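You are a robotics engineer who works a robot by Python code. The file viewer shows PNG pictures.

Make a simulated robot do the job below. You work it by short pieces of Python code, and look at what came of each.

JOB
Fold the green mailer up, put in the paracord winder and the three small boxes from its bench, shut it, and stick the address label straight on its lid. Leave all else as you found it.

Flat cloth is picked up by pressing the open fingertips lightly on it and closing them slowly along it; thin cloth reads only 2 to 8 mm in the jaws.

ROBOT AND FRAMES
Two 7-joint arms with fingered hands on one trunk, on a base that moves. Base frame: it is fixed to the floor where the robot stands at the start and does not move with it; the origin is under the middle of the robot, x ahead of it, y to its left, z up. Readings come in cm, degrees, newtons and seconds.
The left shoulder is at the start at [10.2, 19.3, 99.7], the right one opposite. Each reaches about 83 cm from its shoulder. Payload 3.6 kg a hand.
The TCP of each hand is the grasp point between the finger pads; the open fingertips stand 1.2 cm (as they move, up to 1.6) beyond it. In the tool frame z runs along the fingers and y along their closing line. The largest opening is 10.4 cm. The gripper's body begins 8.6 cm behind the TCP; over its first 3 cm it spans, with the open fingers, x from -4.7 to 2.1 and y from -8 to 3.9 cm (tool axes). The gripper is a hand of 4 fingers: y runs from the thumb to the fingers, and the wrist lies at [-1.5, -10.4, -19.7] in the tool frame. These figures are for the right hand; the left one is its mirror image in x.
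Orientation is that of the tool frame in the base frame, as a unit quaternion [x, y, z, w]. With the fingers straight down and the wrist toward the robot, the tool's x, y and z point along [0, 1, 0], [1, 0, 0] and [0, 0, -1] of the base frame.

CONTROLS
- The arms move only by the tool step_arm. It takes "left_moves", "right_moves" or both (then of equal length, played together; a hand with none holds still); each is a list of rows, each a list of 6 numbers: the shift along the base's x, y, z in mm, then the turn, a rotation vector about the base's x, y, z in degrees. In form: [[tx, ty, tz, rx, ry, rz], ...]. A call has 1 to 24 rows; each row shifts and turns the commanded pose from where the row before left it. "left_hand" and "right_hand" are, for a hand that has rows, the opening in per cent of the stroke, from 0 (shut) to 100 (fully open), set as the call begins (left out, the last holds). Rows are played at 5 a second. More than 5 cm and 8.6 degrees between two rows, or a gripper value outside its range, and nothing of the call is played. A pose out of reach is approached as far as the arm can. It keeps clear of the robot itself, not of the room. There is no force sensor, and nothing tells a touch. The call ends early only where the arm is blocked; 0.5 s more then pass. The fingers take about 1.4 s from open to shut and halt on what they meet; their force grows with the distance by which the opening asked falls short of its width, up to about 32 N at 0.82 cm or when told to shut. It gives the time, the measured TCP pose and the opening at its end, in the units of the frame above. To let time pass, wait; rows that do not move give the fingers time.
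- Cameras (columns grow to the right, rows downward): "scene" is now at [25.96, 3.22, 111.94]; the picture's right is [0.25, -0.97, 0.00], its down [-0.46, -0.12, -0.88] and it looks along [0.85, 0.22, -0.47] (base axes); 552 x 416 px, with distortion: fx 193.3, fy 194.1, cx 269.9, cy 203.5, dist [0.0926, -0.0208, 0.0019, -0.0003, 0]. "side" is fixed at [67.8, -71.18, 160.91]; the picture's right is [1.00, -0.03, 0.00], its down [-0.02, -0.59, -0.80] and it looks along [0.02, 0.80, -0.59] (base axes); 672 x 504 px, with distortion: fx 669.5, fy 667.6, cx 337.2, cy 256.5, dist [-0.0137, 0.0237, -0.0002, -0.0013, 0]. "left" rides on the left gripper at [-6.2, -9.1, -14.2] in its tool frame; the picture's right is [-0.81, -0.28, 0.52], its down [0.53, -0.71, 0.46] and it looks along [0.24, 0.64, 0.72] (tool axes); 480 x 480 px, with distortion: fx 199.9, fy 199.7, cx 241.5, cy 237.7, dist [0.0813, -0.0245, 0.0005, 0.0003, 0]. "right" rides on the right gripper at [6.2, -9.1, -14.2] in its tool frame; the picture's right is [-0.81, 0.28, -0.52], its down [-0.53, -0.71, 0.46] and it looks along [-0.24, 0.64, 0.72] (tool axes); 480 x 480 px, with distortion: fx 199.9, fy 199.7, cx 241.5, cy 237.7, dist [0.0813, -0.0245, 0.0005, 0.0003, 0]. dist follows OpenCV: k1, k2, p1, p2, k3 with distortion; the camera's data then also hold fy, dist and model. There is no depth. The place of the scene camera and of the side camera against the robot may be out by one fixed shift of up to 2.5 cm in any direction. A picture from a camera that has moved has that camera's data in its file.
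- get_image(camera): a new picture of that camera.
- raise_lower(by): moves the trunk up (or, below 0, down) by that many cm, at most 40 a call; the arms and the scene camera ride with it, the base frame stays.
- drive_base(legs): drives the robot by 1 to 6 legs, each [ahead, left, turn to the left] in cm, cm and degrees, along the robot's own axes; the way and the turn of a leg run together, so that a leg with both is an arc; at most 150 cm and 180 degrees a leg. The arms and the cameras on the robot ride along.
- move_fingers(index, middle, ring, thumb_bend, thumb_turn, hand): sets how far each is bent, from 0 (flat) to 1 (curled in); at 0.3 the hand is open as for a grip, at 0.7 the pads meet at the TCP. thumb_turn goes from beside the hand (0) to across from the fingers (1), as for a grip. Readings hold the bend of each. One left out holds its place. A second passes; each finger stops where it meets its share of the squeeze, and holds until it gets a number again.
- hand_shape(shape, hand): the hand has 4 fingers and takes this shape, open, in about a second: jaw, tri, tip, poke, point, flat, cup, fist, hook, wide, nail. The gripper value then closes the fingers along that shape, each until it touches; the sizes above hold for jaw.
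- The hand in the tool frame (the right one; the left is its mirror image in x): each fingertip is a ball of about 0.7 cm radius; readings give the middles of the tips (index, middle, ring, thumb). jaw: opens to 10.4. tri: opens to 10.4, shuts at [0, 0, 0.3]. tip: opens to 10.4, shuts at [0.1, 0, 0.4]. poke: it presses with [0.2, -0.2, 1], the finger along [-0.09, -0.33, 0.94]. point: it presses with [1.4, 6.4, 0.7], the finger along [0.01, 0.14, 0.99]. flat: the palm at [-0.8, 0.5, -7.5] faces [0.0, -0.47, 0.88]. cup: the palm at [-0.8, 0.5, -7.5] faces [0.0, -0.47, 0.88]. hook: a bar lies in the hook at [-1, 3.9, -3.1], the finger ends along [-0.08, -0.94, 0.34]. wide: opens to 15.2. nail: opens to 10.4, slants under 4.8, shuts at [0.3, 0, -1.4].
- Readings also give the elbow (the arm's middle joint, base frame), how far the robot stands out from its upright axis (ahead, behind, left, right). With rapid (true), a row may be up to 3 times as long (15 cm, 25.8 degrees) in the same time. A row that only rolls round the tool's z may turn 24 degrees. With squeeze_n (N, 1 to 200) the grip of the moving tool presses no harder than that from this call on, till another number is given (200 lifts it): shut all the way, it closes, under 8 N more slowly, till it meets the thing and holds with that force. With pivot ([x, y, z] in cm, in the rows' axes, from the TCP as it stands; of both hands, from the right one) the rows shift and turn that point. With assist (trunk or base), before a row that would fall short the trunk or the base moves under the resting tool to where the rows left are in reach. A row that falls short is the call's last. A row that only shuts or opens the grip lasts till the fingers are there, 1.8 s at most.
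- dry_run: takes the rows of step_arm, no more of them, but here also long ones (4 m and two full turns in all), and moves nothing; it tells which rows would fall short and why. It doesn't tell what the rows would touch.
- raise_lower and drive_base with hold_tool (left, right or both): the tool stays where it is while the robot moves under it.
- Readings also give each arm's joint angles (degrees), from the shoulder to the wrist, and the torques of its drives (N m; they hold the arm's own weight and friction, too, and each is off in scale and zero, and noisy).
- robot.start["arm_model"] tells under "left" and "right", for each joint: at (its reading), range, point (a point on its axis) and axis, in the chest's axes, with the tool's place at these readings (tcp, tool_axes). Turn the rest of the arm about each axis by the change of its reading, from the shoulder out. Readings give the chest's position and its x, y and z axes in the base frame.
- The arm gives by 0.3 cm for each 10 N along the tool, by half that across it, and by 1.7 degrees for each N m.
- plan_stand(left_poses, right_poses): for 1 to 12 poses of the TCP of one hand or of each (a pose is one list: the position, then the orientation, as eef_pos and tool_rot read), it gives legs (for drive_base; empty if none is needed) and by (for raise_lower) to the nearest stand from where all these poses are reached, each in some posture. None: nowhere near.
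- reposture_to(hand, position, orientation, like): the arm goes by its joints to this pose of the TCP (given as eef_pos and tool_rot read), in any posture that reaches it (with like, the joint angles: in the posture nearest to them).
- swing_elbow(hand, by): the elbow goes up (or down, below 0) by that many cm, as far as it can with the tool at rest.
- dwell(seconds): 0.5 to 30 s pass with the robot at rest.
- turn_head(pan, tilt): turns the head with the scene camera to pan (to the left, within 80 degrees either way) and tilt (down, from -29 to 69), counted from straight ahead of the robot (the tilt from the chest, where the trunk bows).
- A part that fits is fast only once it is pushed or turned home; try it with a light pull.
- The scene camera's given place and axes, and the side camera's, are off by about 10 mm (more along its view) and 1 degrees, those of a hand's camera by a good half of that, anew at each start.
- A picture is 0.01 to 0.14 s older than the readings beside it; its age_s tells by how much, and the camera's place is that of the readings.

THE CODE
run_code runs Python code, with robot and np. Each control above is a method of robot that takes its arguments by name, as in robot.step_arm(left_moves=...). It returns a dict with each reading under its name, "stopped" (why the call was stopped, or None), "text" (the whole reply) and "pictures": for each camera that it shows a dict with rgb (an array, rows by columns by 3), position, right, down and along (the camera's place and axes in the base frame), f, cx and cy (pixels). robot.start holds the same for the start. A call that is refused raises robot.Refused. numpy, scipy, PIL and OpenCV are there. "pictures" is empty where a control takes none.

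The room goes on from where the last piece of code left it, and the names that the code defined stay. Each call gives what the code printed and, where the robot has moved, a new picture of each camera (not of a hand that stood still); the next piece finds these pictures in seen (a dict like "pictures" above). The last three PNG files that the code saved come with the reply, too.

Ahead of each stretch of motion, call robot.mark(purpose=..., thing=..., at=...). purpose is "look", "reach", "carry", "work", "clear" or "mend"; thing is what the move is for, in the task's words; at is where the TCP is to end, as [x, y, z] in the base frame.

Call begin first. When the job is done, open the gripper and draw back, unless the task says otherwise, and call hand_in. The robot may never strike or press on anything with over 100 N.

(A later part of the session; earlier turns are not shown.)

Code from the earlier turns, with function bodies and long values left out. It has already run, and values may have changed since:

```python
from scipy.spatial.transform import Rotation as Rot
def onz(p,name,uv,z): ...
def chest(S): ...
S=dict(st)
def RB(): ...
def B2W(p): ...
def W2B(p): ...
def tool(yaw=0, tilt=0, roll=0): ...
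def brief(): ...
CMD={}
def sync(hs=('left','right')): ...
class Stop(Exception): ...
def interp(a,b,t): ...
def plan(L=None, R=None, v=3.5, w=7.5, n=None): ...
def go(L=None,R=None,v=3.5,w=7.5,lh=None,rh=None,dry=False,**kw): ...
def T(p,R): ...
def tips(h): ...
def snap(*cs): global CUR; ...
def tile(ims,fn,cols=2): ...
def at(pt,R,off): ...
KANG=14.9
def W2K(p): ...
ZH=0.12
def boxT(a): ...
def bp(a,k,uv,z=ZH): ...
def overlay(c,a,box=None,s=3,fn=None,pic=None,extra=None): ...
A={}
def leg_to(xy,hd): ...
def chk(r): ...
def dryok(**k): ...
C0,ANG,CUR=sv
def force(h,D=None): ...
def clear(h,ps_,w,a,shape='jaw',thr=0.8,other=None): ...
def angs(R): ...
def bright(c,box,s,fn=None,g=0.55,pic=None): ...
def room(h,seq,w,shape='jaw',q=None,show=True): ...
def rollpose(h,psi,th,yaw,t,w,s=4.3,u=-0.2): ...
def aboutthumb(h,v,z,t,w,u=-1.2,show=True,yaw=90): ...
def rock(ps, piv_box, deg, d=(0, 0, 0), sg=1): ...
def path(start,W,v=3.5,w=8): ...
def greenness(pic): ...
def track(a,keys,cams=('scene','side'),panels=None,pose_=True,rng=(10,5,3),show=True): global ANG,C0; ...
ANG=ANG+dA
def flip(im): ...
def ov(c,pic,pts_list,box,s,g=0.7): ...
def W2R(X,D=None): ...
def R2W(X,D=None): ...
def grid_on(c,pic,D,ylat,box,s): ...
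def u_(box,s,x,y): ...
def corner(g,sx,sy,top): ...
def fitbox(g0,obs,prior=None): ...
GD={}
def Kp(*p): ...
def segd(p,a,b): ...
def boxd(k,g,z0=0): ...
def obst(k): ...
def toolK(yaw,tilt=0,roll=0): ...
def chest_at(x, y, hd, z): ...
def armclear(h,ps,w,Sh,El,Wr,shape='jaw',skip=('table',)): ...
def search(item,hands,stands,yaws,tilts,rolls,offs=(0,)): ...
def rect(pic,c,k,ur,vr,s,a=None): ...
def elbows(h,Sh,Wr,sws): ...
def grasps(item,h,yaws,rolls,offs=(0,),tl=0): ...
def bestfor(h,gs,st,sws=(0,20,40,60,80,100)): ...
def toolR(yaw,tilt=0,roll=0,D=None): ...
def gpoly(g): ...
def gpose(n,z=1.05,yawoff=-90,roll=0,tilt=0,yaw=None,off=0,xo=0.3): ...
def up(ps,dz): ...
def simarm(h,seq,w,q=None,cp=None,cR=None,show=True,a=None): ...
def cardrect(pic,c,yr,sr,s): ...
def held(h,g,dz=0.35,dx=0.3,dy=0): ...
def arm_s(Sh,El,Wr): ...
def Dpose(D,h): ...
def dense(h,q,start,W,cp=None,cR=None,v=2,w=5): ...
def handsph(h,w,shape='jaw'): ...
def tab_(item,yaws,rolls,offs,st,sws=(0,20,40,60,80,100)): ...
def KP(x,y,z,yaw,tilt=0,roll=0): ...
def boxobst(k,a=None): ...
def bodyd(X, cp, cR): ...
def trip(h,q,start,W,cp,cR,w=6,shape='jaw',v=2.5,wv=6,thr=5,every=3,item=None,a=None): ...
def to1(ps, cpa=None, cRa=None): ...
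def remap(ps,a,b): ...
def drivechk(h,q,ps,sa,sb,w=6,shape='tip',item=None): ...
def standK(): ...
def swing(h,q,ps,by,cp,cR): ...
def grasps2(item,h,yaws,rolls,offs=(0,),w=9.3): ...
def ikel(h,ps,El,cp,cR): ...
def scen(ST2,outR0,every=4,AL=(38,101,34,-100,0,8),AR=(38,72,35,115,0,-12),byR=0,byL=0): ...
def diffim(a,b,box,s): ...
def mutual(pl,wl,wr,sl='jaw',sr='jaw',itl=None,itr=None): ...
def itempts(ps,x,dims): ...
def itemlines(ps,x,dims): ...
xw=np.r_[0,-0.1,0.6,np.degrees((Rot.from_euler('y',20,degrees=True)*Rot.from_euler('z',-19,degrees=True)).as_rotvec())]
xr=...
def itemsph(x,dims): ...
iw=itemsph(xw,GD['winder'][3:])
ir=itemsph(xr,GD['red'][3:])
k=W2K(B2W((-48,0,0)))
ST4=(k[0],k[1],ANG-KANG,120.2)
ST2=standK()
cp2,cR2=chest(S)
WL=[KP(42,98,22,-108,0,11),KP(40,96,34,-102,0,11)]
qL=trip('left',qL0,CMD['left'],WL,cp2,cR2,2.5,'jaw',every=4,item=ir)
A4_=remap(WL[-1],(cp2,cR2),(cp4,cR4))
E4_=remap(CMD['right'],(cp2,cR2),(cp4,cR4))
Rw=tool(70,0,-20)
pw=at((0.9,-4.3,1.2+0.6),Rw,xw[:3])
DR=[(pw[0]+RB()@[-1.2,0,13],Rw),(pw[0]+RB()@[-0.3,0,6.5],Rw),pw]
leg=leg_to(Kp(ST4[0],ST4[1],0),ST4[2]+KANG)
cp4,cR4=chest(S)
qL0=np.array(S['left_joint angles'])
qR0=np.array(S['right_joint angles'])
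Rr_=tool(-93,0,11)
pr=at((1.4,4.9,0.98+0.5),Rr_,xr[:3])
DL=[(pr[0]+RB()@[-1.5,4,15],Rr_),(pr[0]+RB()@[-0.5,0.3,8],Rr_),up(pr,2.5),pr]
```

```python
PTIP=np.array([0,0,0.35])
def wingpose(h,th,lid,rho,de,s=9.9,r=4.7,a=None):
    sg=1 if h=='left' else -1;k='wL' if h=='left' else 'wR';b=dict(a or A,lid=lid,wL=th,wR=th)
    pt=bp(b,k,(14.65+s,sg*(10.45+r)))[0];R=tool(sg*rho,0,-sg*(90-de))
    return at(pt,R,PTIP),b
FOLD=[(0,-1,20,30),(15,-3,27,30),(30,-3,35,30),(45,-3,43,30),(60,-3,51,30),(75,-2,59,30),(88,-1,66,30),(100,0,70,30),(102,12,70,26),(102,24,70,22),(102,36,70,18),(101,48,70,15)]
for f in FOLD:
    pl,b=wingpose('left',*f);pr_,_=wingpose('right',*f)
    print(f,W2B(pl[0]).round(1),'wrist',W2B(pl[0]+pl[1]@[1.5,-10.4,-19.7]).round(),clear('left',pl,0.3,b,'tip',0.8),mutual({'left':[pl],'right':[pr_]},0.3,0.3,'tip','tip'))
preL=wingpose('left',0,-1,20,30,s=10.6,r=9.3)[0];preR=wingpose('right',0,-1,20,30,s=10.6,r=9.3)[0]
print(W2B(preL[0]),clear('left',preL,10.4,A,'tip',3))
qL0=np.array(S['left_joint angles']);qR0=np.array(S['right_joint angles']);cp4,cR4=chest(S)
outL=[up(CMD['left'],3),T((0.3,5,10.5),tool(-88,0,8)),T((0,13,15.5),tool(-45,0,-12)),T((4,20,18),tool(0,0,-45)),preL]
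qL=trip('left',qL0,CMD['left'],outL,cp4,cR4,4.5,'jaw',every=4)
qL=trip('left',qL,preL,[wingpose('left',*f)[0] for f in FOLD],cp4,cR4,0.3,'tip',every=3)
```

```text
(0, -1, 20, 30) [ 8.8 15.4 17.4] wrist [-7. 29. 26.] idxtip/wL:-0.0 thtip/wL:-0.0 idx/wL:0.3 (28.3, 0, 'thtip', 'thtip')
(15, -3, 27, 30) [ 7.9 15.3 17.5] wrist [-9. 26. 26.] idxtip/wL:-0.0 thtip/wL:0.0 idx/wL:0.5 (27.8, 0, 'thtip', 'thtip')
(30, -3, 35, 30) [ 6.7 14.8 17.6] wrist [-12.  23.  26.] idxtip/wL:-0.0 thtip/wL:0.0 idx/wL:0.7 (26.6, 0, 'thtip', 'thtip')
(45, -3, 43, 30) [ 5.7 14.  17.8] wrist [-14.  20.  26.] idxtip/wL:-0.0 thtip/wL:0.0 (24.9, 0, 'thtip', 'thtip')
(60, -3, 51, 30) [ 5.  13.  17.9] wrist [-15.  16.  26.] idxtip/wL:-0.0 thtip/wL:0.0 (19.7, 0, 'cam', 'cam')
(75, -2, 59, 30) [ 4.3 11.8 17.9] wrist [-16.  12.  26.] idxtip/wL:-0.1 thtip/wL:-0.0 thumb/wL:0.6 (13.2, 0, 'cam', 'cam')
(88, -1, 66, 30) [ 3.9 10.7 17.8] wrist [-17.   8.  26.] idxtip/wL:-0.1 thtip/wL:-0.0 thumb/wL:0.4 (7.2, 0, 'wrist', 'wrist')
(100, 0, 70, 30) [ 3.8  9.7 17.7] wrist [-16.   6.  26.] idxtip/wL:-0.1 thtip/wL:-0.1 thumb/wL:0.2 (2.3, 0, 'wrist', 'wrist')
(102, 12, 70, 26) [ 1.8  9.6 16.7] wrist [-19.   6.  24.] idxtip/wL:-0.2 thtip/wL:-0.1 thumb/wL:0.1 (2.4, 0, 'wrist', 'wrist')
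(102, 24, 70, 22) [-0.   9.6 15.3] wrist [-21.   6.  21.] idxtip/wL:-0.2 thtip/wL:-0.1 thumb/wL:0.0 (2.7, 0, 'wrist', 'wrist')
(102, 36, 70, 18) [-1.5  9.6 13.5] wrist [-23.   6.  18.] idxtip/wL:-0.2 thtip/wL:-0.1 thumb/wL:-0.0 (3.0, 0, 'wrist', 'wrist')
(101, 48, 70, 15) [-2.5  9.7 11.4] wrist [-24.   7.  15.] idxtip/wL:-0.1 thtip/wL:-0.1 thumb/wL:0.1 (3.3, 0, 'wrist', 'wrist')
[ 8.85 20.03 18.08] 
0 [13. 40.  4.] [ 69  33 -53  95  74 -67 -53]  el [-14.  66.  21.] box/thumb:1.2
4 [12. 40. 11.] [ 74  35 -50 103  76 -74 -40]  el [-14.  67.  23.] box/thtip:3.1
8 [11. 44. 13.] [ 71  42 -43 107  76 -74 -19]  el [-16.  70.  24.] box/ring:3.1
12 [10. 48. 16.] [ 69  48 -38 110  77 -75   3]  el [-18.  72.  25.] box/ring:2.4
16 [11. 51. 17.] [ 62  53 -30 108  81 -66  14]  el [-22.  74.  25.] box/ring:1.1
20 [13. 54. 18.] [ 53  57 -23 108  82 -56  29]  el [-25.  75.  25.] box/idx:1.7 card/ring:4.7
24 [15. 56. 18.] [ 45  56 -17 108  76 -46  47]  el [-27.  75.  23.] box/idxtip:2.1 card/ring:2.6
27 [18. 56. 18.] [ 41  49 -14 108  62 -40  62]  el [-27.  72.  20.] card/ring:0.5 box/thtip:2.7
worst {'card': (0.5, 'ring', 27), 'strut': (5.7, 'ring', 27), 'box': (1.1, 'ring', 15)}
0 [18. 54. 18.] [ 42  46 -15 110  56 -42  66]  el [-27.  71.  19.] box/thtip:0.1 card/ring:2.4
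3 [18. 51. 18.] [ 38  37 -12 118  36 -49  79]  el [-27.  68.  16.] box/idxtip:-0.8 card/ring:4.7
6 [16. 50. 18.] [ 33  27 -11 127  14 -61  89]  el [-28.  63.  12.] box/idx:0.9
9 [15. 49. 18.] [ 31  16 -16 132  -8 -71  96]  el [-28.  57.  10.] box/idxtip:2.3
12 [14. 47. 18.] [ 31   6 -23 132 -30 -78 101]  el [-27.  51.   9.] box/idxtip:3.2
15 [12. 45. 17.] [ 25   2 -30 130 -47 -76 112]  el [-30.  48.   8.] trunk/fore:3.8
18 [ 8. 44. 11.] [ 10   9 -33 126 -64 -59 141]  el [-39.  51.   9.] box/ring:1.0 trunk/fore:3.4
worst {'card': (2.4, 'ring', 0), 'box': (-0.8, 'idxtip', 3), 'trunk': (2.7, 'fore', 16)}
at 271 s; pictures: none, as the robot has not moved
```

```python
FOLD=[(0,-1,25,42),(15,-3,30,40),(30,-3,36,37),(45,-3,43,34),(60,-3,50,31),(75,-2,57,28),(88,-1,62,26),(99,0,65,25),(101,12,65,22),(101,24,65,19),(101,36,65,17),(100,47,65,15)]
preL=wingpose('left',0,-1,25,42,s=12.6,r=7.8)[0];preR=wingpose('right',0,-1,25,42,s=12.6,r=7.8)[0]
outL=[up(CMD['left'],3),T((0.3,5.5,11),tool(-88,0,8))]
toL=[T((1,13,17),tool(-40,0,-12)),T((5.5,19,21),tool(5,0,-36)),preL]
qL=trip('left',qL0,CMD['left'],outL,cp4,cR4,4.5,'jaw',every=0)
qL=trip('left',qL,outL[-1],toL+[wingpose('left',*FOLD[0])[0]],cp4,cR4,4.2,'tip',every=5)
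qL=trip('left',qL,wingpose('left',*FOLD[0])[0],[wingpose('left',*f)[0] for f in FOLD[1:]],cp4,cR4,0.3,'tip',every=4)
print('RIGHT')
Rw=tool(70,0,-20);pw=at((1.4,-4.3,1.2+0.6+0.3),Rw,xw[:3])
DR=[(pw[0]+RB()@[-1.5,0,14],Rw),(pw[0]+RB()@[-0.5,0,7],Rw),up(pw,2.5),pw]
qR=swing('right',qR0,CMD['right'],-14,cp4,cR4)
qR=trip('right',qR,CMD['right'],DR,cp4,cR4,4.5,'tip',every=5,item=iw)
outR=[up(pw,3),T((0.3,-5.5,11),tool(66,0,-17))];toR=[T((1,-13,17),tool(30,0,8)),T((5.5,-19,21),tool(-7,0,35)),preR]
qR=trip('right',qR,pw,outR+toR+[wingpose('right',*FOLD[0])[0]],cp4,cR4,5.5,'tip',every=5)
qR=trip('right',qR,wingpose('right',*FOLD[0])[0],[wingpose('right',*f)[0] for f in FOLD[1:]],cp4,cR4,0.3,'tip',every=4)
```

```text
worst {'box': (1.2, 'thumb', 0)}
0 [11. 42. 12.] [ 73  37 -48 105  76 -74 -35]  el [-14.  68.  23.] box/thtip:3.4
5 [11. 46. 15.] [ 72  44 -41 109  75 -74  -8]  el [-17.  71.  25.] box/ring:2.4
10 [12. 50. 18.] [ 69  49 -34 111  74 -73  17]  el [-19.  73.  25.] box/ring:2.2
15 [14. 53. 20.] [ 62  54 -25 112  69 -66  41]  el [-22.  74.  25.] box/idxtip:1.2
20 [18. 55. 20.] [ 53  49 -19 115  50 -61  71]  el [-24.  73.  22.] box/idxtip:2.6 card/idx:4.1
23 [19. 52. 17.] [ 49  42 -21 116  36 -60  79]  el [-23.  70.  19.] box/mid:1.0 card/ring:4.2
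worst {'card': (3.4, 'idx', 21), 'box': (1.0, 'mid', 23)}
0 [18. 51. 18.] [ 45  40 -19 121  29 -62  86]  el [-24.  69.  17.] box/idxtip:-0.8
4 [16. 50. 18.] [ 37  31 -19 130   7 -69  99]  el [-26.  64.  13.] box/idxtip:1.4
8 [15. 48. 18.] [ 32  18 -25 133 -20 -75 108]  el [-27.  57.  10.] box/idxtip:3.0
12 [11. 45. 15.] [ 20  13 -33 132 -47 -67 127]  el [-34.  54.   9.] 
14 [ 8. 45. 12.] [ 12  16 -34 128 -58 -58 141]  el [-38.  54.   9.] box/ring:1.3
worst {'card': (5.4, 'ring', 0), 'box': (-0.8, 'idxtip', 0), 'trunk': (5.3, 'fore', 14)}
RIGHT
swung to 120.0 [107.  35. -50. 103. 109. -88. -56.] [ 2. -2. 37.] 0.0
0 [10. 31. 33.] [104  37 -51 106 105 -84 -52]  el [ 1. -3. 36.] 
5 [12. 31. 23.] [ 93  42 -58 119  77 -71 -22]  el [-1. -5. 32.] box/item:4.6
10 [13. 31. 12.] [ 81  41 -65 119  50 -65  -4]  el [-3. -5. 26.] box/item:2.5
14 [14. 31.  3.] [ 73  39 -70 109  41 -53  -8]  el [-5. -4. 23.] box/item:0.9
worst {'box': (0.9, 'item', 14)}
0 [14. 31.  4.] [ 74  39 -69 111  43 -55  -8]  el [-4. -4. 23.] box/thumb:1.9
5 [13. 29. 12.] [ 79  44 -62 119  52 -65   2]  el [-4. -7. 26.] box/thtip:3.3
10 [14. 24. 16.] [ 79  51 -54 119  61 -69  21]  el [ -5. -10.  28.] box/ring:3.1
15 [17. 20. 19.] [ 75  58 -45 117  66 -65  39]  el [ -8. -13.  29.] box/idx:1.5
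20 [20. 17. 21.] [ 68  63 -38 115  65 -57  62]  el [-11. -15.  30.] box/idxtip:2.2
25 [23. 20. 19.] [ 58  55 -34 117  39 -53  91]  el [-11. -12.  24.] box/thtip:2.4
26 [23. 21. 17.] [ 57  52 -35 117  35 -53  92]  el [-11. -11.  23.] box/mid:1.0
worst {'box': (0.8, 'idxtip', 18)}
0 [22. 21. 18.] [ 52  51 -33 122  27 -57 100]  el [-12. -11.  22.] box/idxtip:-0.8
4 [20. 22. 18.] [ 44  43 -31 130   6 -69 115]  el [-14.  -8.  18.] box/idxtip:1.4
8 [18. 24. 18.] [ 40  30 -36 133 -19 -81 124]  el [-16.  -2.  13.] box/idxtip:3.0
12 [13. 26. 15.] [ 30  25 -46 132 -46 -80 139]  el [-21.  -0.  11.] 
14 [11. 25. 12.] [ 24  28 -49 128 -56 -74 152]  el [-24.  -2.  11.] box/ring:1.3
worst {'box': (-0.8, 'idxtip', 0)}
at 271 s; pictures: none, as the robot has not moved
```

```python
L0=CMD['left']
outL=[up(L0,3),T((0.3,5.0,11.5),tool(-88,0,8))]
try:
    robot.mark(purpose='clear',thing='red small box',at=list(map(float,outL[-1][0].round(1))))
    r=go(L=[up(L0,0.3)],lh=30,squeeze_n=200)
    r=go(L=[up(L0,0.35),up(L0,0.4)]);print(S['left_width'])
    r=go(L=outL,v=[1.5,3],w=8)
    robot.mark(purpose='reach',thing='left wing of the mailer',at=list(map(float,wingpose('left',*FOLD[0])[0][0].round(1))))
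    r=robot.hand_shape(shape='tip',hand='left');chk(r)
    robot.mark(purpose='carry',thing='paracord winder',at=list(map(float,pw[0].round(1))))
    r=robot.swing_elbow(hand='right',by=-14);chk(r)
except Stop as e: print('STOP',e)
brief();snap()
bright('scene',(200,140,350,270),6,'a.png')
```

```text
4.67
t 276.5 stop None robot [22.43, -10.56, 23.0] chest [27.25, -8.77, 120.3] bow 23.7
left B [ 0.36  5.04 11.48] w 9.66 tip q [74.3, 35.5, -49.1, 104.0, 76.3, -74.8, -39.1] elbow [-20.72  35.37  23.24]
right B [-2.84 -3.8  34.85] w 4.45 tip q [106.8, 35.2, -49.8, 102.6, 109.6, -88.4, -56.0] elbow [-14.73 -35.41  37.05]
at 277 s; pictures: scene, left, side, a.png
```

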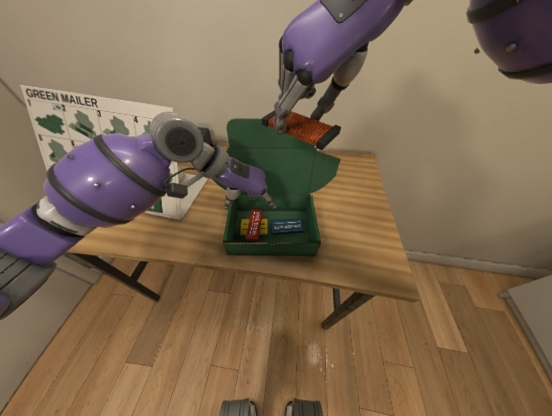

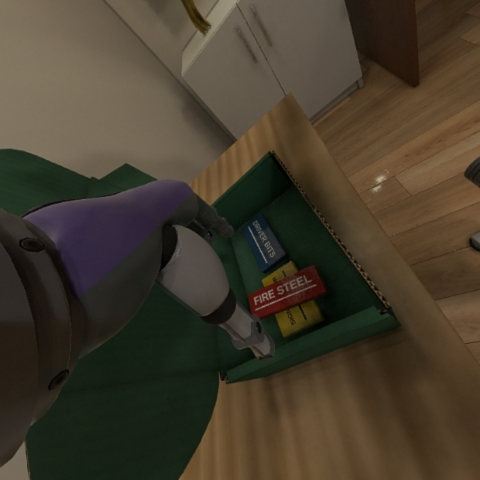

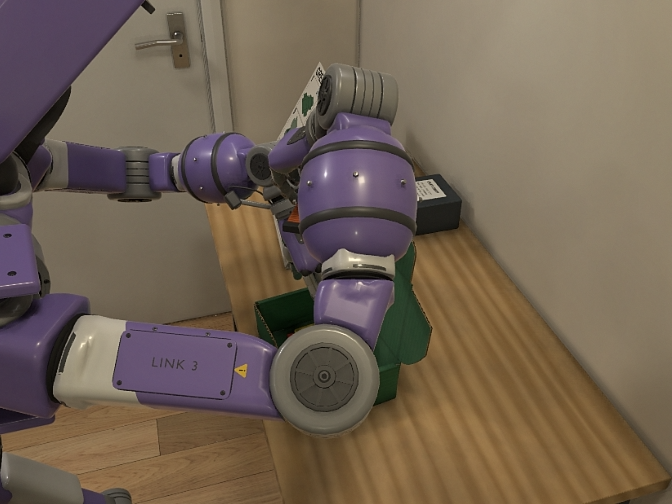

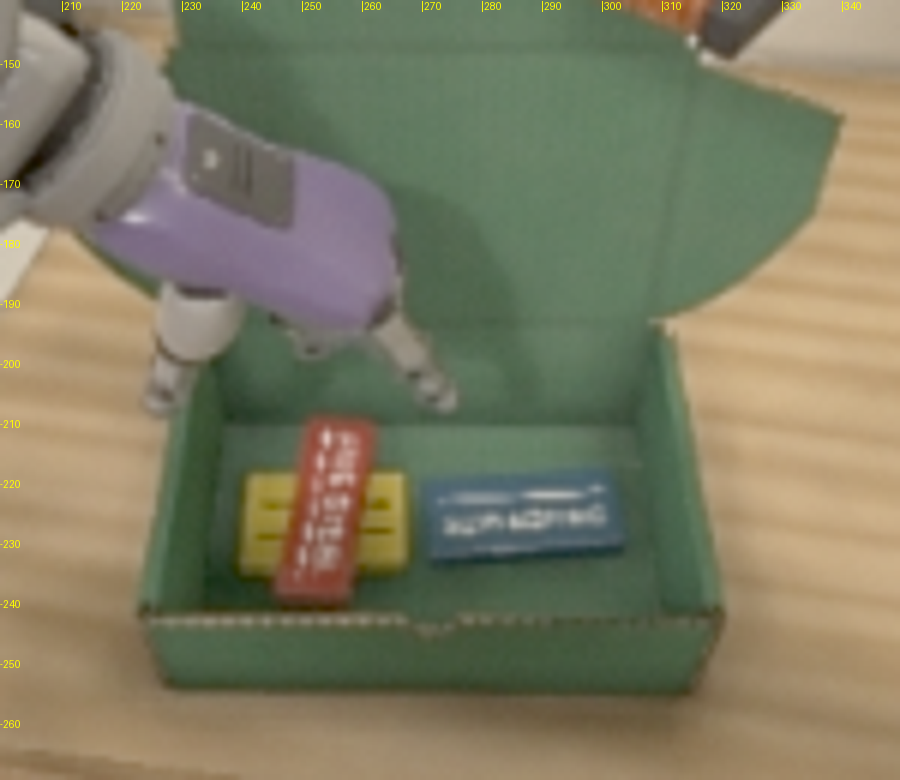

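```python
toL=[T((0,14,17),tool(-42,0,-12)),T((4.0,20.5,22),tool(3,0,-34)),interp(T((4.0,20.5,22),tool(3,0,-34)),preL,0.7),preL]
DR=[(pw[0]+RB()@[-2.2,0,22],interp(CMD['right'],pw,0.6)[1]),(pw[0]+RB()@[-0.6,0,8],Rw),up(pw,2.5),pw]
qL0=np.array(S['left_joint angles']);qR0=np.array(S['right_joint angles']);cp4,cR4=chest(S)
trip('left',qL0,CMD['left'],toL,cp4,cR4,6,'tip',every=0);trip('right',qR0,CMD['right'],DR,cp4,cR4,4.5,'tip',every=0,item=iw)
print(mutual(plan(toL,DR,3,8),9,4.5,'tip','tip',None,iw))
if dryok(L=toL,R=DR):
    try: r=go(L=toL,R=DR,v=[3,3,2,0.8],w=8.2,lh=40)
    except Stop as e: print('STOP',e)
    brief();print(force('right'));snap()
    tile([bright('right',(100,130,400,430),2.6),overlay('left',A,(100,130,400,430),2.6)],'a.png',2)
```

```text
worst {'card': (2.9, 'idx', 23), 'box': (2.3, 'idxtip', 14)}
worst {'box': (0.9, 'item', 15)}
(6.8, 2, 'palm', 'item')
dry 19 every row is in reach
left fingertips at the last pose, as now bent (base frame): [[72.4, 32.8, 99.8], [65.1, 31.3, 102.5], [63.7, 32.2, 101.9], [64.5, 24.3, 99.9]]
right fingertips at the last pose, as now bent (base frame): [[70.2, 7.9, 82.7], [69.0, 4.8, 88.9], [70.4, 4.7, 90.0], [70.5, 2.0, 82.8]]
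t 283.2 stop None robot [22.42, -10.56, 23.0] chest [27.37, -8.91, 120.19] bow 23.8
left B [ 9.18 18.51 20.11] w 4.1 tip q [52.6, 49.7, -21.2, 116.0, 44.5, -58.6, 79.3] elbow [-30.12  42.19  21.4 ]
right B [ 1.58 -3.95  3.17] w 4.42 tip q [72.9, 39.0, -69.0, 109.8, 41.8, -53.8, -8.2] elbow [-21.7  -36.94  22.49]
[-0.5 -0.1  2.3]
at 283 s; pictures: scene, right, left, side, a.png
```

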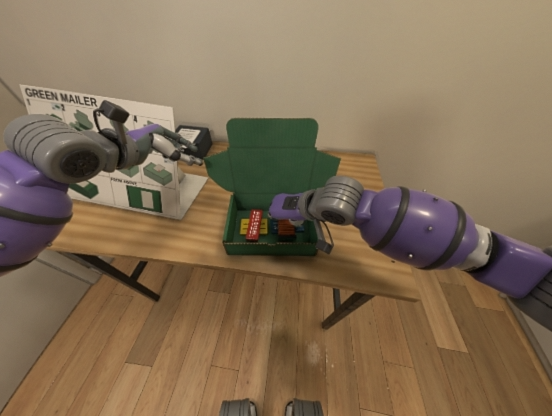

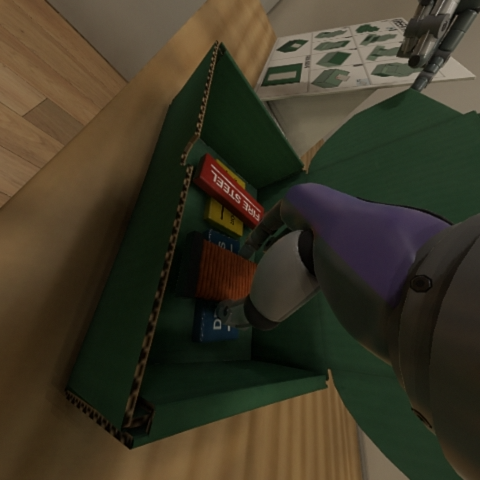

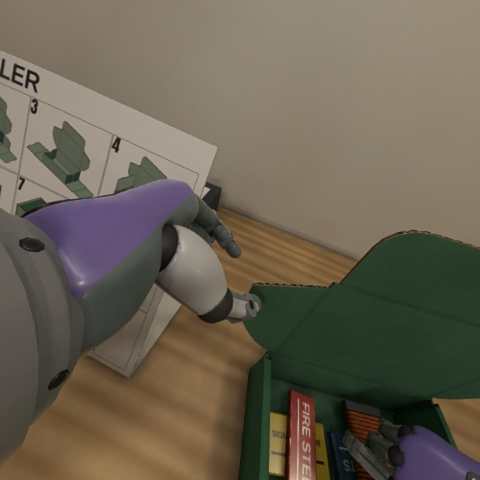

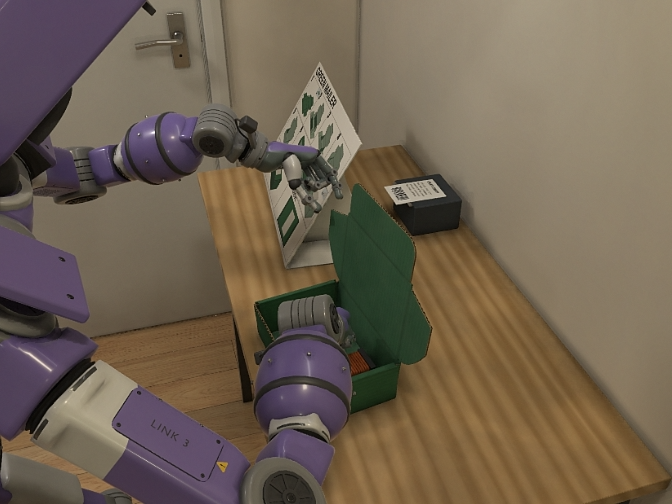

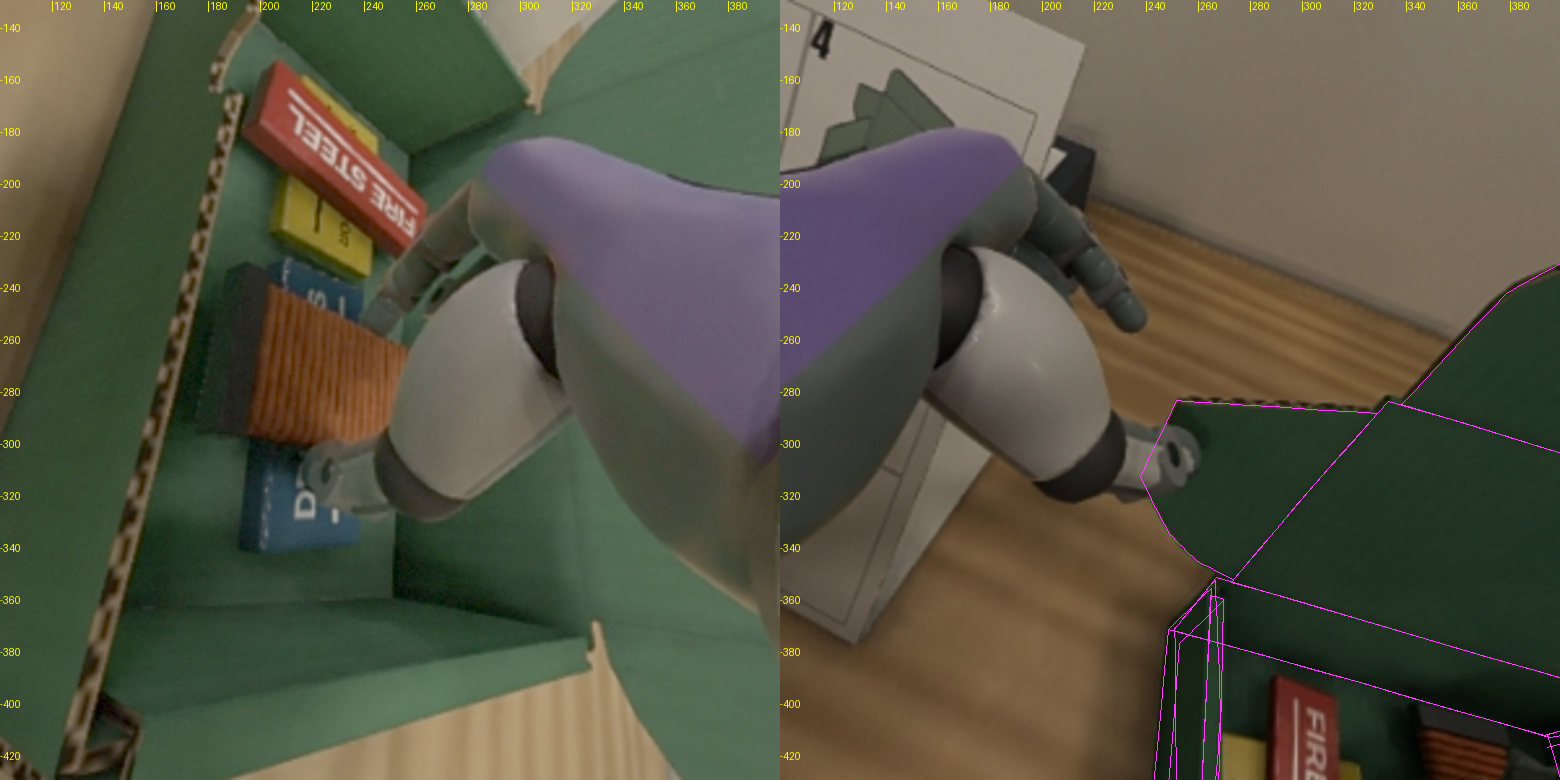

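```python
R0=CMD['right']
outR=[up(R0,3),T((0.3,-5.0,11.5),tool(66,0,-17))];toR=[T((0,-14,17),tool(30,0,8)),T((4.0,-20.5,22),tool(-5,0,34)),preR]
qR0=np.array(S['right_joint angles']);trip('right',qR0,R0,outR+toR,cp4,cR4,6,'tip',every=0)
try:
    robot.mark(purpose='clear',thing='paracord winder',at=list(map(float,outR[-1][0].round(1))))
    r=go(R=[R0],rh=62,squeeze_n=200)
    r=go(R=[up(R0,0.03),up(R0,0.06)]);print(S['right_width'])
    r=go(R=outR,v=[1.5,3],w=8)
    robot.mark(purpose='reach',thing='wings of the mailer',at=list(map(float,wingpose('right',*FOLD[0])[0][0].round(1))))
    r=go(R=toR,v=3.2,w=8.3,rh=40)
except Stop as e: print('STOP',e)
brief();snap()
track(A,['lid'],('scene','left','right'),rng=(7,4,3),panels=['lid','tuck','wL','wR','oL','oR'])
overlay('scene',A,(180,100,370,270),5,'a.png');tile([overlay('left',A,(180,200,480,480),2.6),overlay('right',A,(0,200,300,480),2.6)],'b.png',2)
```

```text
worst {'box': (1.8, 'thumb', 0)}
6.49
t 289.8 stop None robot [22.42, -10.56, 23.0] chest [27.36, -8.91, 120.16] bow 23.8
left B [ 9.15 18.53 20.12] w 4.1 tip q [52.6, 49.7, -21.2, 116.0, 44.5, -58.7, 79.3] elbow [-30.2   42.01  21.96]
right B [  8.98 -18.48  20.5 ] w 4.06 tip q [60.5, 59.1, -34.6, 117.3, 44.2, -51.8, 90.5] elbow [-29.67 -45.61  26.37]
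{'lid': -0.1} [67.47  8.33 79.95] 22.96 n 221 med 0.37 K [12.2 35.3  0. ]
at 290 s; pictures: scene, right, side, a.png, b.png
```

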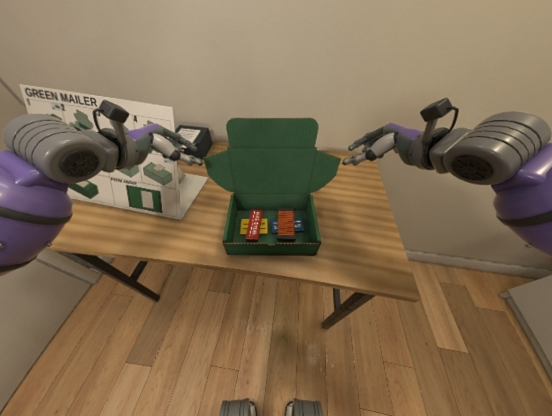

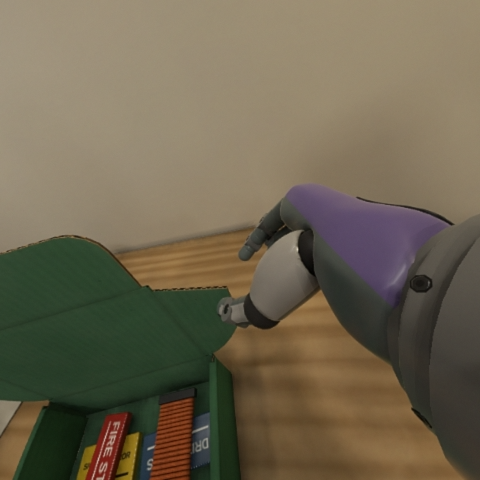

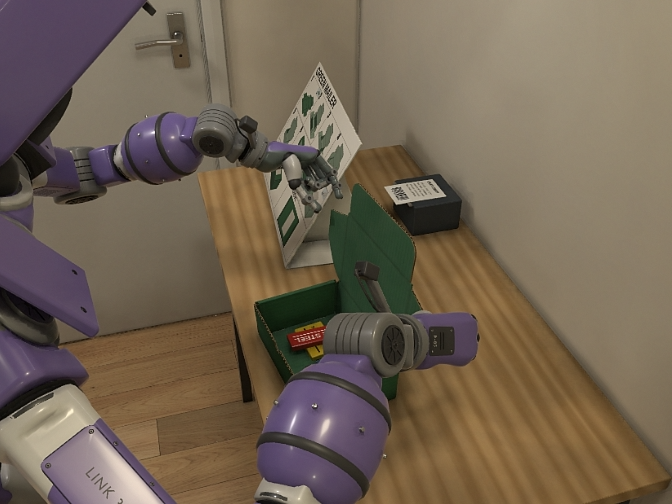

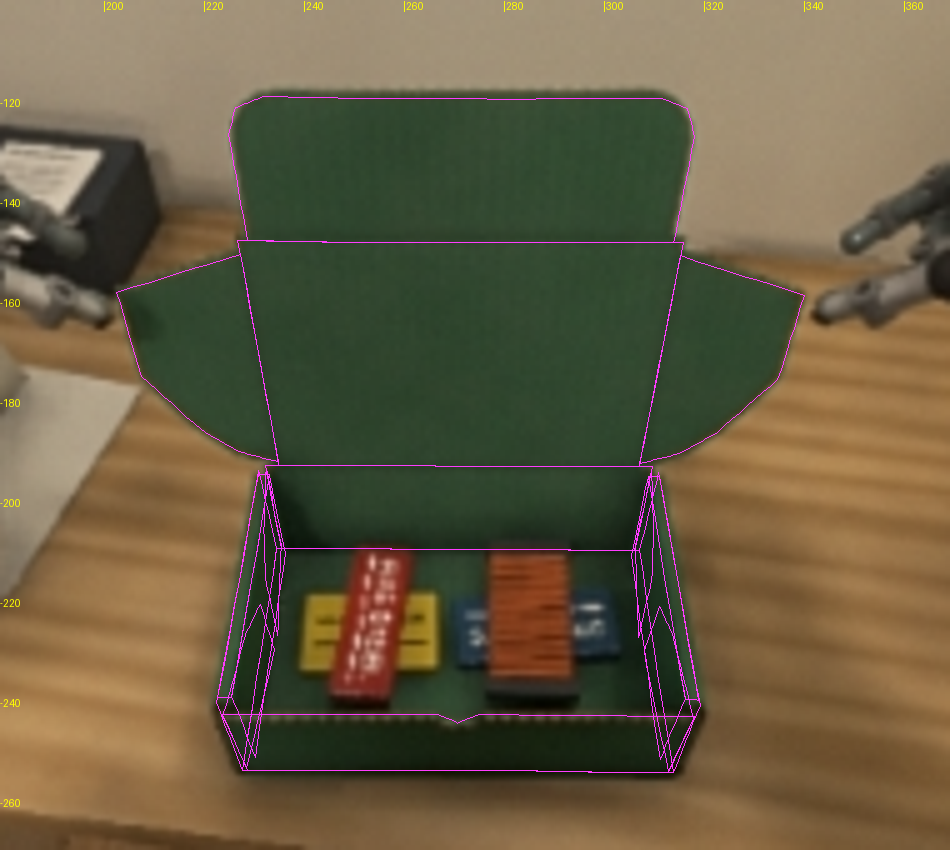

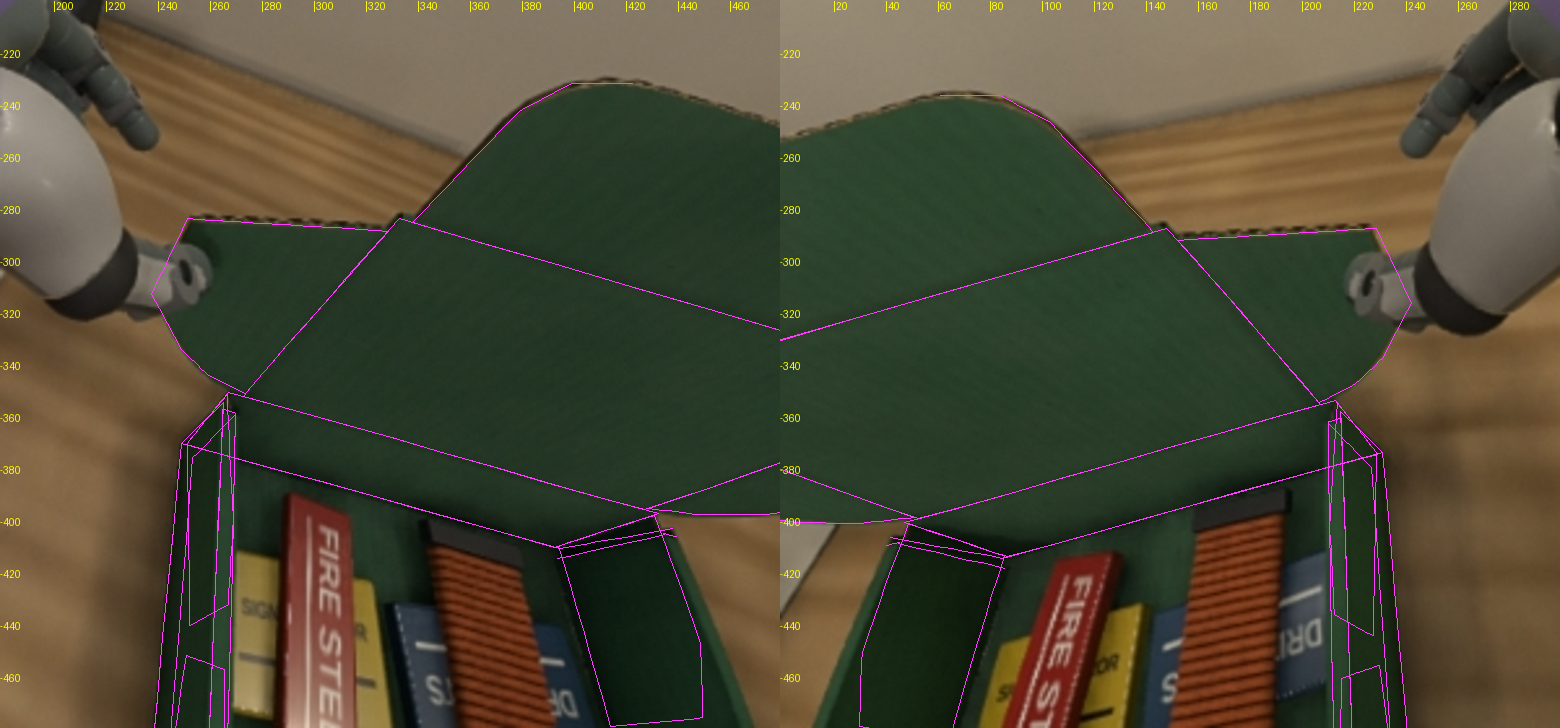

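```python
FOLD[0]=(0,0,25,42)
gL=wingpose('left',*FOLD[0])[0];gR=wingpose('right',*FOLD[0])[0]
try:
    r=go(L=[gL],R=[gR],v=1.5,w=8)
    r=go(L=[gL],R=[gR],lh=0,rh=0,squeeze_n=10);print(S['left_width'],S['right_width'],S['t'])
except Stop as e: print('STOP',e)
brief();print(tips('left').round(1),tips('right').round(1),force('left'),force('right'));snap()
A.update(wL=0,wR=0,tuck=0)
track(A,['lid','wL','wR'],('scene','left','right','side'),rng=(10,5,3),panels=['lid','tuck','wL','wR','oL','oR'])
overlay('scene',A,(180,100,370,270),5,'a.png');tile([overlay('left',A,(180,200,480,480),2.6),overlay('right',A,(0,200,300,480),2.6)],'b.png',2)
```

```text
0.02 0.1 293.3
t 293.3 stop None robot [22.42, -10.56, 23.0] chest [27.37, -8.9, 120.16] bow 23.8
left B [ 8.73 15.43 17.21] w 0.02 tip q [50.7, 44.8, -24.1, 116.8, 36.5, -58.9, 82.1] elbow [-29.83  40.37  19.46]
right B [  8.7  -15.31  17.48] w 0.1 tip q [58.5, 53.3, -36.7, 117.4, 36.1, -53.3, 93.2] elbow [-28.96 -43.26  23.6 ]
[[ 9.3 15.2 17.1]
 [ 6.5 19.5 20.1]
 [ 5.5 20.8 19.5]
 [ 8.1 14.8 17. ]] [[  9.2 -15.   17.4]
 [  6.5 -19.3  20.4]
 [  5.4 -20.6  19.7]
 [  7.8 -14.7  17.3]] [-6.1  1.2  4.2] [-1.  -2.   2.3]
{'lid': 2.2, 'wL': 6.9, 'wR': 4.3} [67.84  8.56 79.95] 22.58 n 295 med 0.62 K [12.6 35.4  0. ]
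at 293 s; pictures: scene, right, left, side, a.png, b.png
```

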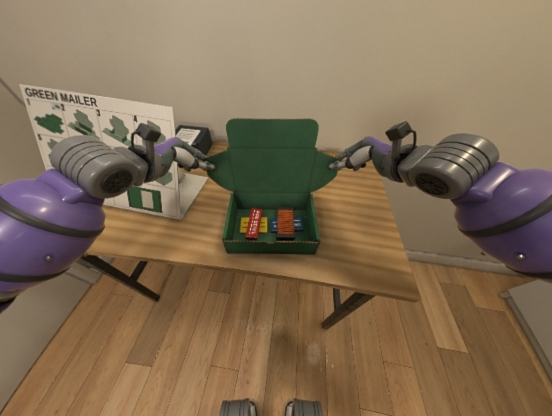

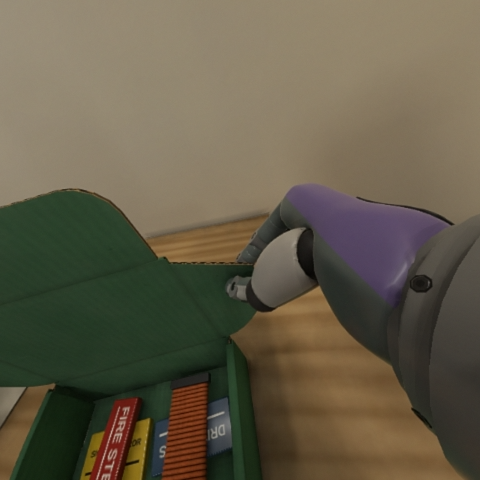

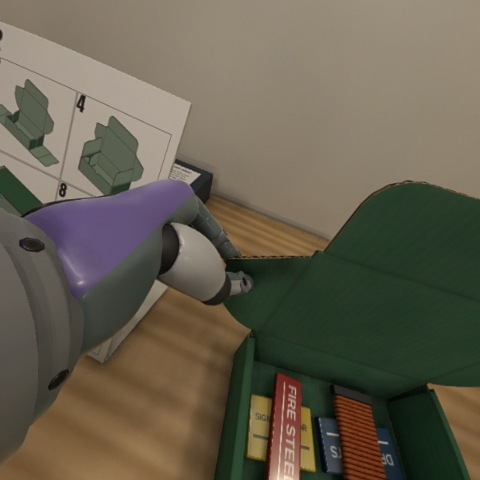

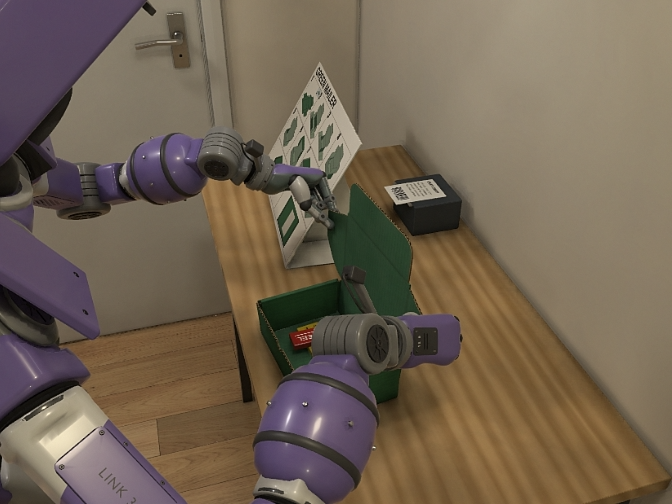

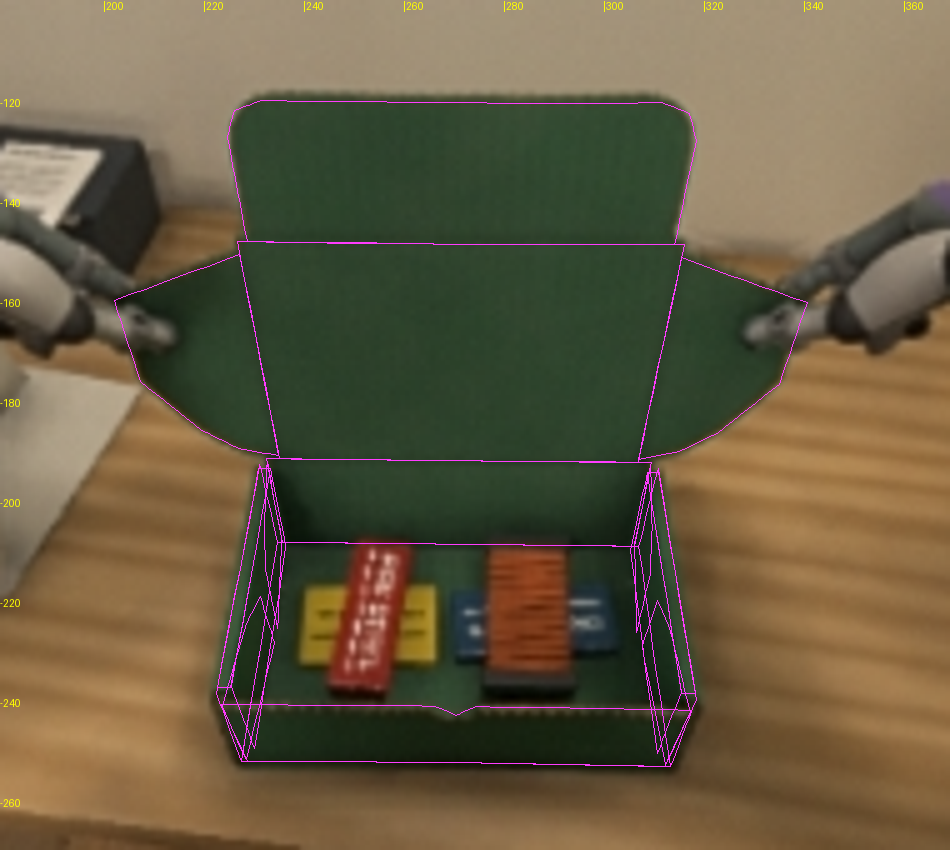

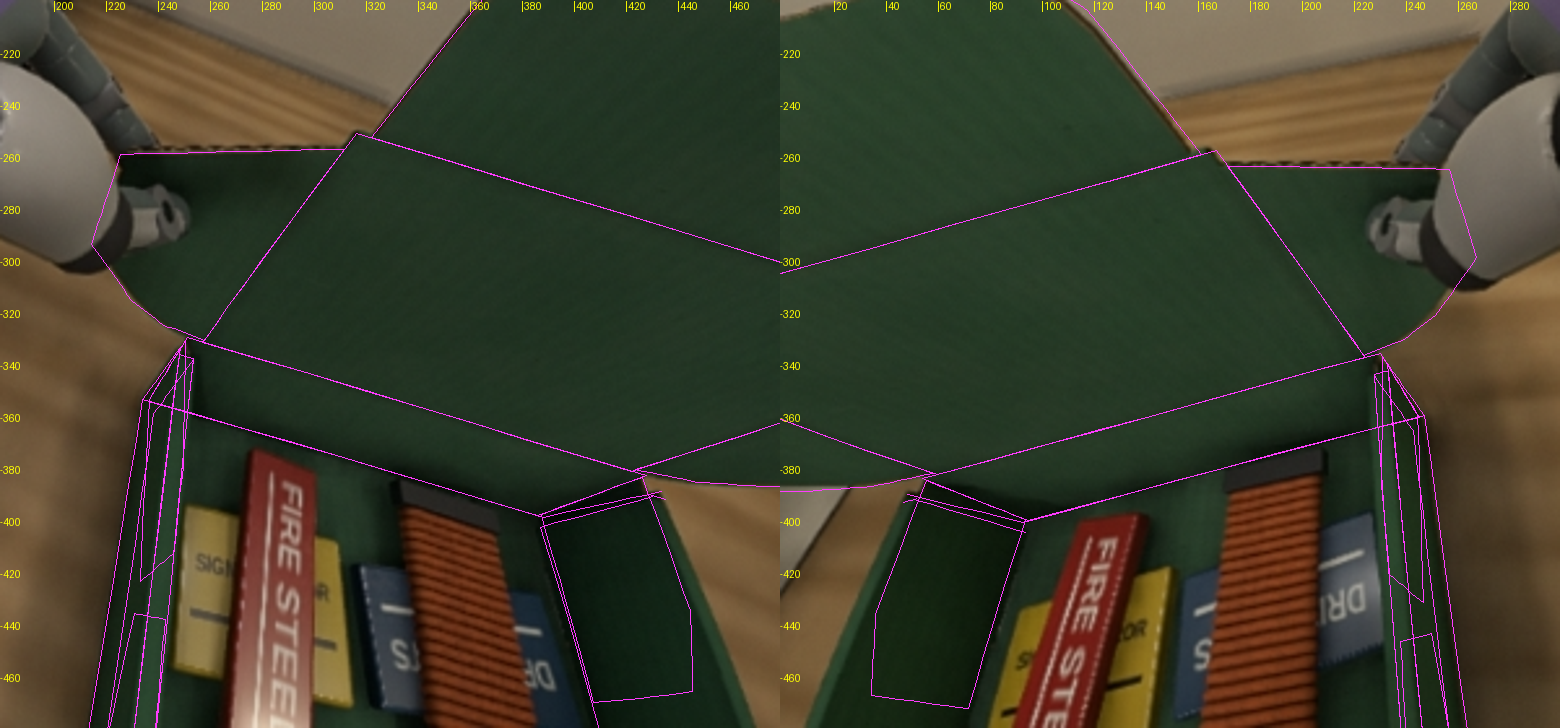

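```python
def pinchloc(h,a=None):
    k='wL' if h=='left' else 'wR';t=tips(h);m=(t[0]+t[3])/2;l=(np.r_[m,1]@np.linalg.inv(boxT(a or A)[k]).T)[:3]
    return round(l[0]-14.65,2),round(abs(l[1])-10.45,2),round(l[2]-ZH,2)
print(pinchloc('left'),pinchloc('right'))
sL,rL,_=pinchloc('left');sR,rR,_=pinchloc('right')
F1=[(20,0,31,40),(35,-1,38,37),(50,-1,45,34),(64,-1,52,31)]
WL=[wingpose('left',*f,s=sL-0.1,r=rL)[0] for f in F1];WR=[wingpose('right',*f,s=sR-0.1,r=rR)[0] for f in F1]
if dryok(L=WL,R=WR):
    robot.mark(purpose='work',thing='wings of the mailer',at=list(map(float,wingpose('right',99,0,65,25)[0][0].round(1))))
    try: r=go(L=WL,R=WR,v=1.0,w=4.5)
    except Stop as e: print('STOP',e)
    brief();print(force('left'),force('right'));snap()
    A.update(wL=58,wR=58,lid=0)
    track(A,['lid','wL','wR'],('scene','left','right','side'),rng=(14,7,3),panels=['lid','tuck','wL','wR','oL','oR'])
    print(pinchloc('left'),pinchloc('right'))
    overlay('scene',A,(180,100,370,270),5,'a.png');tile([overlay('left',A,(180,160,480,480),2.6),overlay('right',A,(0,160,300,480),2.6)],'b.png',2)
```

```text
(np.float64(9.69), np.float64(4.55), np.float64(-0.35)) (np.float64(10.01), np.float64(4.46), np.float64(-0.15))
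dry 7 every row is in reach
left fingertips at the last pose, as now bent (base frame): [[67.7, 22.3, 97.3], [62.2, 23.1, 99.4], [60.6, 23.1, 98.4], [67.2, 21.1, 97.2]]
right fingertips at the last pose, as now bent (base frame): [[77.4, -1.0, 98.0], [74.1, -5.4, 99.9], [73.1, -6.7, 99.0], [76.1, -0.6, 97.9]]
t 295.5 stop None robot [22.42, -10.56, 23.0] chest [27.29, -8.79, 120.27] bow 23.8
left B [ 4.81 12.81 17.3 ] w 0.02 tip q [36.2, 26.5, -24.8, 131.5, -9.3, -74.2, 109.4] elbow [-35.03  31.74  11.97]
right B [  4.6  -12.84  18.02] w 0.0 tip q [44.5, 36.6, -36.1, 132.4, -8.6, -78.5, 123.0] elbow [-31.34 -36.88  15.17]
[-10.9  -1.3   5.4] [-0.   4.5  2. ]
{'lid': 0.0, 'wL': 62.7, 'wR': 64.1} [67.77  8.57 79.95] 22.24 n 303 med 0.56 K [12.5 35.4  0. ]
(np.float64(9.83), np.float64(4.11), np.float64(-0.2)) (np.float64(10.33), np.float64(4.31), np.float64(-0.14))
at 295 s; pictures: scene, right, left, side, a.png, b.png
```

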